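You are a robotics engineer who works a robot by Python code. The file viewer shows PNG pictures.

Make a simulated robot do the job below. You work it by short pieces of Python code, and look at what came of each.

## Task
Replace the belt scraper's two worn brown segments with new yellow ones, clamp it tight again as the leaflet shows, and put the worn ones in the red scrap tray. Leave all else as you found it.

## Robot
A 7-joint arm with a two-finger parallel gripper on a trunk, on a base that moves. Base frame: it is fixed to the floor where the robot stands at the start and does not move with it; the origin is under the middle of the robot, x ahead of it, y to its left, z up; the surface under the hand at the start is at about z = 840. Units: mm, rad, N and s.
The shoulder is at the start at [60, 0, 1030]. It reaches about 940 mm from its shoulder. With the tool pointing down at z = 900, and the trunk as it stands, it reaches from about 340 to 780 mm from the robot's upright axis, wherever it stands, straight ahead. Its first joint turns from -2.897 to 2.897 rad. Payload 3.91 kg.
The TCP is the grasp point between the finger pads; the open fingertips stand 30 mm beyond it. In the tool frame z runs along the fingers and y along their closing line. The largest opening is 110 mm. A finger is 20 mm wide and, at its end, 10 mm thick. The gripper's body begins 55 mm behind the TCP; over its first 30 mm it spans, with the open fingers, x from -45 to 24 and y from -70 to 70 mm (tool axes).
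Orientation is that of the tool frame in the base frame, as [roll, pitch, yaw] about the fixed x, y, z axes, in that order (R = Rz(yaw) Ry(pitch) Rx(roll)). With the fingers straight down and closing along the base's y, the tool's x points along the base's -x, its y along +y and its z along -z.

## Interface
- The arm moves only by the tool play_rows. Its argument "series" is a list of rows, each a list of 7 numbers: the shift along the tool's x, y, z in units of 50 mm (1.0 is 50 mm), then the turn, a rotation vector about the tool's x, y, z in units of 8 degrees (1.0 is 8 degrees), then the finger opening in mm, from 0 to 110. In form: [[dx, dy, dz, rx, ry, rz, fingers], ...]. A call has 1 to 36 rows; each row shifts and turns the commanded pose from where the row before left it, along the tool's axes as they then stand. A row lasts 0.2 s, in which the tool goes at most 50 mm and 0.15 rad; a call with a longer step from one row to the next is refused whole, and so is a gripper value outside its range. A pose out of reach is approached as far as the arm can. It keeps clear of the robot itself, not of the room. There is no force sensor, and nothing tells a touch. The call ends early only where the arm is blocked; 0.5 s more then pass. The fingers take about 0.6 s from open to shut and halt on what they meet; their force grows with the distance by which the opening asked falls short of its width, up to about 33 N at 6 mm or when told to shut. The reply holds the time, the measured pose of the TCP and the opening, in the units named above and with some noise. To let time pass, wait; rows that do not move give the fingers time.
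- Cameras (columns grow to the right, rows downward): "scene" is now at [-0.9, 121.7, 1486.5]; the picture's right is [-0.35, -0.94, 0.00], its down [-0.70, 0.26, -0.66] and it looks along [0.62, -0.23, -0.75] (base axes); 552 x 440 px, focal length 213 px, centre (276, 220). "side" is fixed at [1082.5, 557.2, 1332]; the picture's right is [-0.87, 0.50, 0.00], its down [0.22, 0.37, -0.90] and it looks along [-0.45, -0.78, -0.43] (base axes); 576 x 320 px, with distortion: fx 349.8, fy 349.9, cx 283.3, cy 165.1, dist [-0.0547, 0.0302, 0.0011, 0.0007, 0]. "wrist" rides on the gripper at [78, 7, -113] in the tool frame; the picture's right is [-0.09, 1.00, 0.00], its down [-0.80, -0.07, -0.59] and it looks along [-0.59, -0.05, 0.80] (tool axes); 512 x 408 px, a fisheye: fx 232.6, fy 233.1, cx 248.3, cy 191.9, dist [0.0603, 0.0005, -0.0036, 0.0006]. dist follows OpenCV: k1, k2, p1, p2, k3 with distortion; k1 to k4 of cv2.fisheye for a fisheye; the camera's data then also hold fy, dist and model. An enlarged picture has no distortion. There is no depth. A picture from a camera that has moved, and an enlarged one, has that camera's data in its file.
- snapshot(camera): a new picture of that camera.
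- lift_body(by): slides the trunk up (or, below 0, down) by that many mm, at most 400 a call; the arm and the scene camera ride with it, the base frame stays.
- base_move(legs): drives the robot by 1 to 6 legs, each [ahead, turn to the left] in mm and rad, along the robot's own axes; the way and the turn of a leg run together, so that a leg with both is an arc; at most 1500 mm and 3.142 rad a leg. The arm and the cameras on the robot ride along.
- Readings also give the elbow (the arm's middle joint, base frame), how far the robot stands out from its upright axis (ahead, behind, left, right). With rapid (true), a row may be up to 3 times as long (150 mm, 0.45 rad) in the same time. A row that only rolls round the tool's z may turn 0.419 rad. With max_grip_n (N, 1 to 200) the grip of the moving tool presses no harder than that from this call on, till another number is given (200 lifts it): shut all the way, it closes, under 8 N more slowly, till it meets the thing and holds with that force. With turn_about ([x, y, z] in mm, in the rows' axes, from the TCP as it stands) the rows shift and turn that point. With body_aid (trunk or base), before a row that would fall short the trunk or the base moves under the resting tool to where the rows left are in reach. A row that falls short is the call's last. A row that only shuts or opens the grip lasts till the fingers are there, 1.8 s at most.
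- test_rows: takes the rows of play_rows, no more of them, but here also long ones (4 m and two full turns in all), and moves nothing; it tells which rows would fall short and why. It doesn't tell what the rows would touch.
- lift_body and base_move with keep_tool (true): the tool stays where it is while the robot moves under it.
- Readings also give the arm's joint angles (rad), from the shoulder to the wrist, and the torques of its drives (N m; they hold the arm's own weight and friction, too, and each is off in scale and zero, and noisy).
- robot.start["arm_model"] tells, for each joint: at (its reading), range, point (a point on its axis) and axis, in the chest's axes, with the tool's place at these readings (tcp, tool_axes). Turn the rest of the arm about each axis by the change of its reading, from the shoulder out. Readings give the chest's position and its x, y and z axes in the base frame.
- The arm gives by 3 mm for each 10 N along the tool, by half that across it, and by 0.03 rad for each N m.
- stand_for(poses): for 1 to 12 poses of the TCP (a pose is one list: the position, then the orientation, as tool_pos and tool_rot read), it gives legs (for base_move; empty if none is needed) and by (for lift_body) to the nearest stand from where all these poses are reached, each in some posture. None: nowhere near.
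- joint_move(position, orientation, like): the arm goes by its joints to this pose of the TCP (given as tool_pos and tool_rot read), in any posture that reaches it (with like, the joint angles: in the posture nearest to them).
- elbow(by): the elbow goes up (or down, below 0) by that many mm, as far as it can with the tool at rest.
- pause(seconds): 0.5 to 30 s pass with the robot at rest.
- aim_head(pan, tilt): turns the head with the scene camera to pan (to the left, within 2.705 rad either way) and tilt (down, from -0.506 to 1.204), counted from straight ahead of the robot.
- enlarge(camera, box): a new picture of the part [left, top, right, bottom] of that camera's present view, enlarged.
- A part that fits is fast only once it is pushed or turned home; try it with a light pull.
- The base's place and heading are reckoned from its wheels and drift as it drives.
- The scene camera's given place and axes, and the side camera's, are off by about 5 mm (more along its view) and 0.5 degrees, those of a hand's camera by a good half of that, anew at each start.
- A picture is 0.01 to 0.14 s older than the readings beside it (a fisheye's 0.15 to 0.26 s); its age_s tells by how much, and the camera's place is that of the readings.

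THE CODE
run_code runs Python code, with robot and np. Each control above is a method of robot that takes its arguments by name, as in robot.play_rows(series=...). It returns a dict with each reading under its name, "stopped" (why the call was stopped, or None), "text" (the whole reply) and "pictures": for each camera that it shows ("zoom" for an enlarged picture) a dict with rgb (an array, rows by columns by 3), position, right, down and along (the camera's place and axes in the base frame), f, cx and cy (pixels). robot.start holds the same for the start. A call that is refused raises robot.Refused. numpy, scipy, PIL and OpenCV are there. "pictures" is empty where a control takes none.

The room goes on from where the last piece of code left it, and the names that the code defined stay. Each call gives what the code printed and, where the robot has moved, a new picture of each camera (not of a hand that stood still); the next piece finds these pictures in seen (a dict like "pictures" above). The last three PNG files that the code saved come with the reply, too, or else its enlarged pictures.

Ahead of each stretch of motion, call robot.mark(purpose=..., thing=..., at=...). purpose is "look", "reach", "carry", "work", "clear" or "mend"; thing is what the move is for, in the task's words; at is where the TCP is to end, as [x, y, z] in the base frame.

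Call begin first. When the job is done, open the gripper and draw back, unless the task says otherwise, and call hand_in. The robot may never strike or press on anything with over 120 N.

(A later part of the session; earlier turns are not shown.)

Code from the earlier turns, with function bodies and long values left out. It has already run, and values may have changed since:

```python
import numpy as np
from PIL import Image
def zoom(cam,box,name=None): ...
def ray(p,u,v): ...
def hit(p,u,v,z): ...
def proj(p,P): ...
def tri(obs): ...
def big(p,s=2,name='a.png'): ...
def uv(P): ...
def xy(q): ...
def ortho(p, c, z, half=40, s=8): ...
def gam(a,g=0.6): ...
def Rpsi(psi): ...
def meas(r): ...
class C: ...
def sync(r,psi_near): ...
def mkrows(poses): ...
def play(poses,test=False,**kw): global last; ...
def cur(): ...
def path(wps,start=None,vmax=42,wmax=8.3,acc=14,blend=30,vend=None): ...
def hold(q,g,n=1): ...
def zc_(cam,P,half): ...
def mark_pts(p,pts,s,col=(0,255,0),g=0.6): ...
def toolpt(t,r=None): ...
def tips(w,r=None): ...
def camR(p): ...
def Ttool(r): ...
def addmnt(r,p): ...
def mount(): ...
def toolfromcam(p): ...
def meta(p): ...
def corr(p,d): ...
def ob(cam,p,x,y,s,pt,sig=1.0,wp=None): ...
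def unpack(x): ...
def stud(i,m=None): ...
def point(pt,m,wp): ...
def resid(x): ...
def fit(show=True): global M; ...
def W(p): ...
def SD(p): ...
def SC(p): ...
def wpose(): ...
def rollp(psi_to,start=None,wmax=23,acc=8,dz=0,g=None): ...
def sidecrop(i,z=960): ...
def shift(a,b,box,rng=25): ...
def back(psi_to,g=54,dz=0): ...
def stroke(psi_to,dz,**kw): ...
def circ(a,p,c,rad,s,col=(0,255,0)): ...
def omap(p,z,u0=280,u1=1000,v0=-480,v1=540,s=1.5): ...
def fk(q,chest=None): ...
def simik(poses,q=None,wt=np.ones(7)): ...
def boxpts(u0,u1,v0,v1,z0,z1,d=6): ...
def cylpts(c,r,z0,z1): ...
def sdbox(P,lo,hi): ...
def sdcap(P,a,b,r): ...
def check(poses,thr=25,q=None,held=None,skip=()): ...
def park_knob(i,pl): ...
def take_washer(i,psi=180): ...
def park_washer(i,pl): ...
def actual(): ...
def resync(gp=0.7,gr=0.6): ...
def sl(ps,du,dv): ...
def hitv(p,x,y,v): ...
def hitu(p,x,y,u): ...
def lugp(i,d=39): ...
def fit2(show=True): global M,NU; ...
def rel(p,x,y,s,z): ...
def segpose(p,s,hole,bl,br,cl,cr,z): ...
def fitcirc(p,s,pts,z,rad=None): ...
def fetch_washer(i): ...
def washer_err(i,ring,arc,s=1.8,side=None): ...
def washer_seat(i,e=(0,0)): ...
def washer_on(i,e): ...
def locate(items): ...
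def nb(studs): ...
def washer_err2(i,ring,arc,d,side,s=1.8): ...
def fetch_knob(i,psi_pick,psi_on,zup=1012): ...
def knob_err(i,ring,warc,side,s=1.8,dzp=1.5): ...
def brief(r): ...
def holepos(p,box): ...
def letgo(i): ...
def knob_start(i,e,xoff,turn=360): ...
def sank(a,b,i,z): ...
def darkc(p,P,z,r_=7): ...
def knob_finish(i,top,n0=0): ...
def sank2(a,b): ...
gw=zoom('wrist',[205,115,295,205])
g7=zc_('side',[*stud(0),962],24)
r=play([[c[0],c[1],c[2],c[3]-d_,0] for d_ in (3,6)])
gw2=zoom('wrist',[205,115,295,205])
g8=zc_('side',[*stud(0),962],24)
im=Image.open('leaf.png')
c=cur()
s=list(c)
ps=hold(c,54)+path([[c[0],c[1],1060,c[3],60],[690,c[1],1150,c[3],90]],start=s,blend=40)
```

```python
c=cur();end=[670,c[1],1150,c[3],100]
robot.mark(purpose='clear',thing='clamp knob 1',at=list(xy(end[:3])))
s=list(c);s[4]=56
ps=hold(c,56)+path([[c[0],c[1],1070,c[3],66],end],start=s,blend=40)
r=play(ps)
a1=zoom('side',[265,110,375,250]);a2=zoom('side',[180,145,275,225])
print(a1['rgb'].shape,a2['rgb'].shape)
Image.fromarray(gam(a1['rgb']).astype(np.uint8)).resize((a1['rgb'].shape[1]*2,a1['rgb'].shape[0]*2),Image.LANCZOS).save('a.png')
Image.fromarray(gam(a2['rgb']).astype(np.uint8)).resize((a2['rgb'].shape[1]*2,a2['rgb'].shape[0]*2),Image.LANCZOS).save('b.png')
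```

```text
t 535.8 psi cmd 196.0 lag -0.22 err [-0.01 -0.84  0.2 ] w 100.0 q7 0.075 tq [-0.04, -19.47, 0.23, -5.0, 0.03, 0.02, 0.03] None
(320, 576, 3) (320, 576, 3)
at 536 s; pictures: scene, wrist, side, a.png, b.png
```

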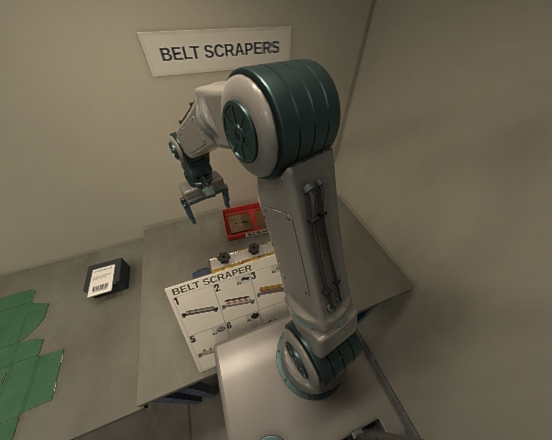

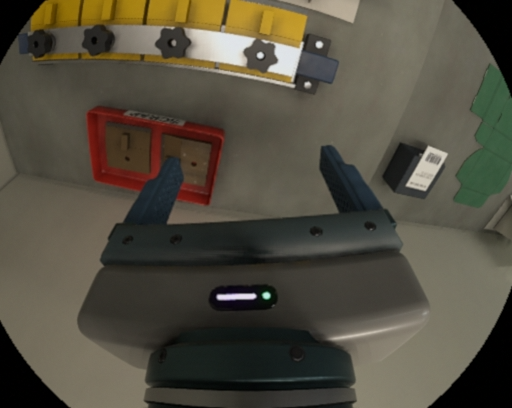

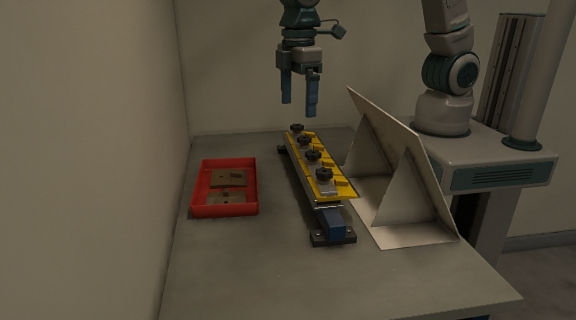

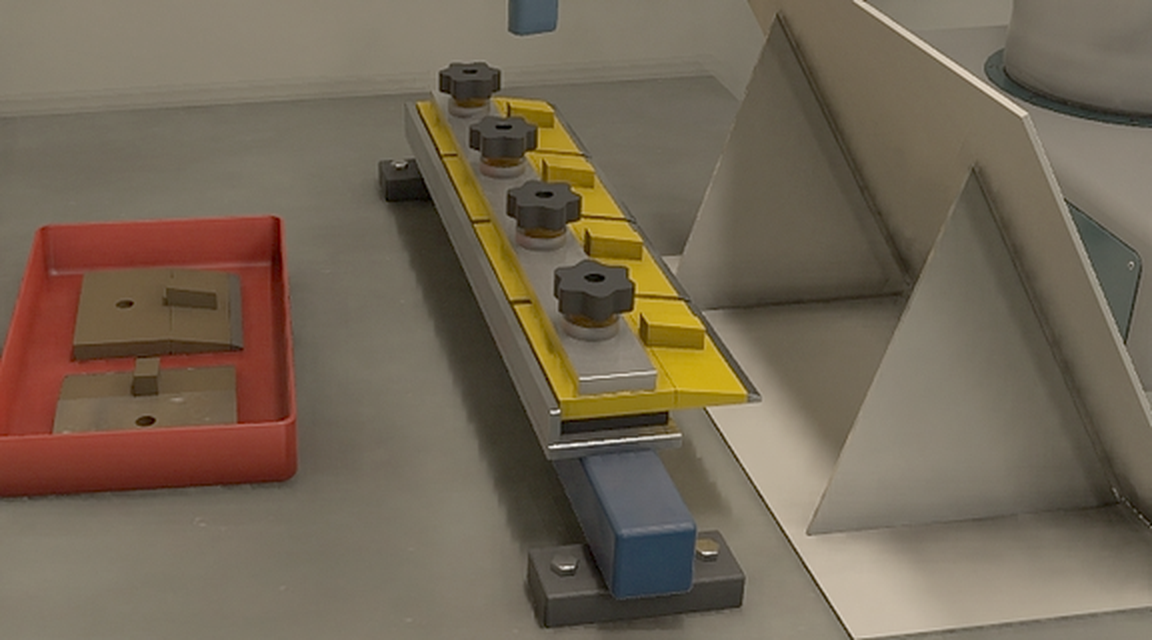

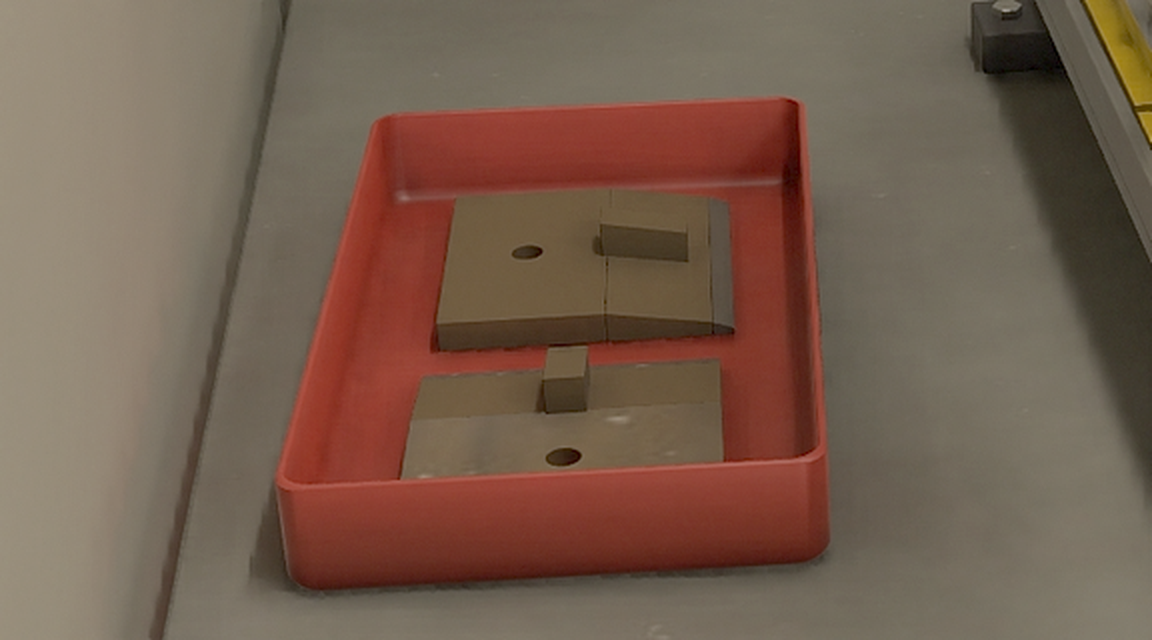

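```python
s0=robot.start['pictures']['side'];s1=seen['side']
for nm,box in dict(tray=(188,200,262,220),leaf=(372,200,460,250),foot=(308,225,360,248),knob1=(312,165,336,184),knob2=(303,148,324,164),knob3=(296,135,314,148),knob4=(288,123,306,134)).items():
    print(nm,shift(s0,s1,box,6))
Image.fromarray(np.vstack([gam(s['rgb'])[100:260,170:480] for s in (s0,s1)]).astype(np.uint8)).resize((310*4,320*4),Image.LANCZOS).save('a.png')
zs=[zc_('side',[*stud(i),958],26) for i in range(4)]
G=[gam(z['rgb']).astype(np.uint8) for z in zs]
Image.fromarray(np.vstack([np.hstack(G[:2]),np.hstack(G[2:])])).save('b.png')
```

```text
tray [0.24 0.1  0.93]
leaf [-1.   -0.22  0.84]
foot [-0.01 -0.01  1.  ]
knob1 [-0.15  0.09  0.86]
knob2 [-0.02  0.04  0.87]
knob3 [-0.11  0.04  0.85]
knob4 [-0.04 -0.12  0.88]
at 536 s; pictures: a.png, b.png
```

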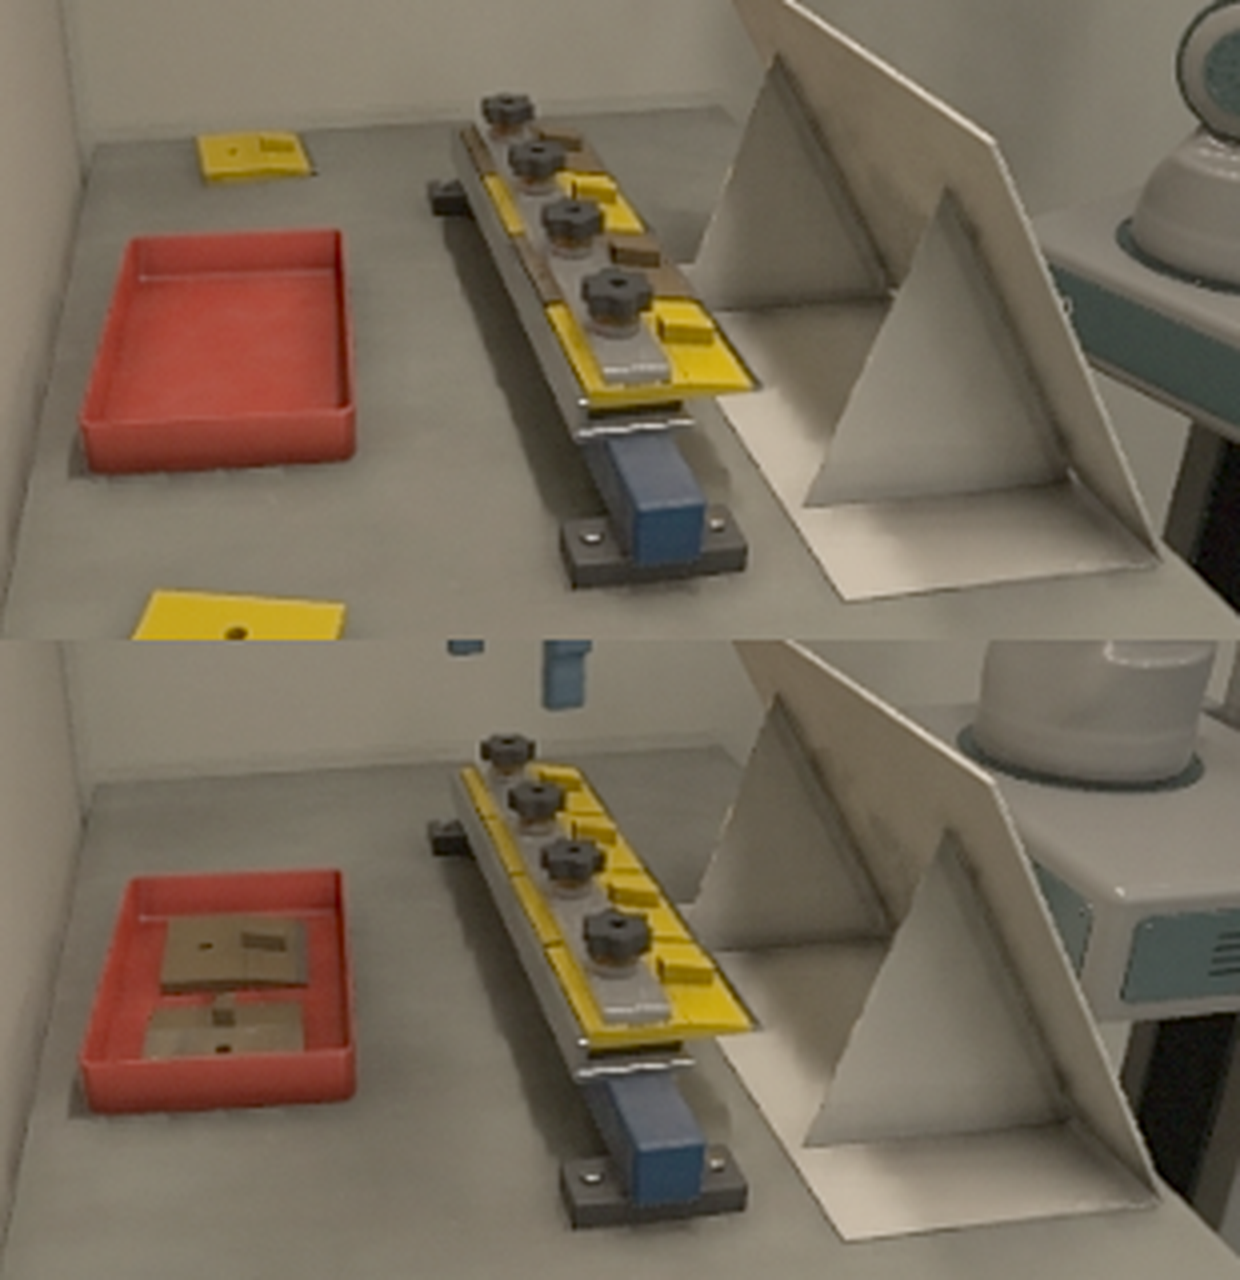

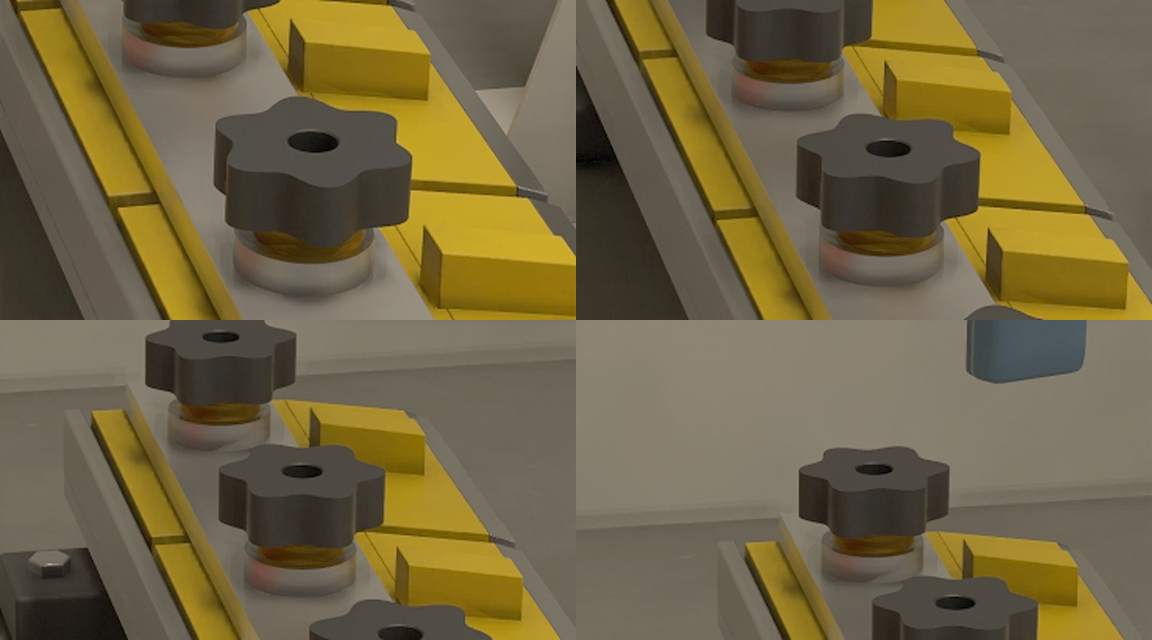

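Request:
hand_in()

```text
Handed in.
```

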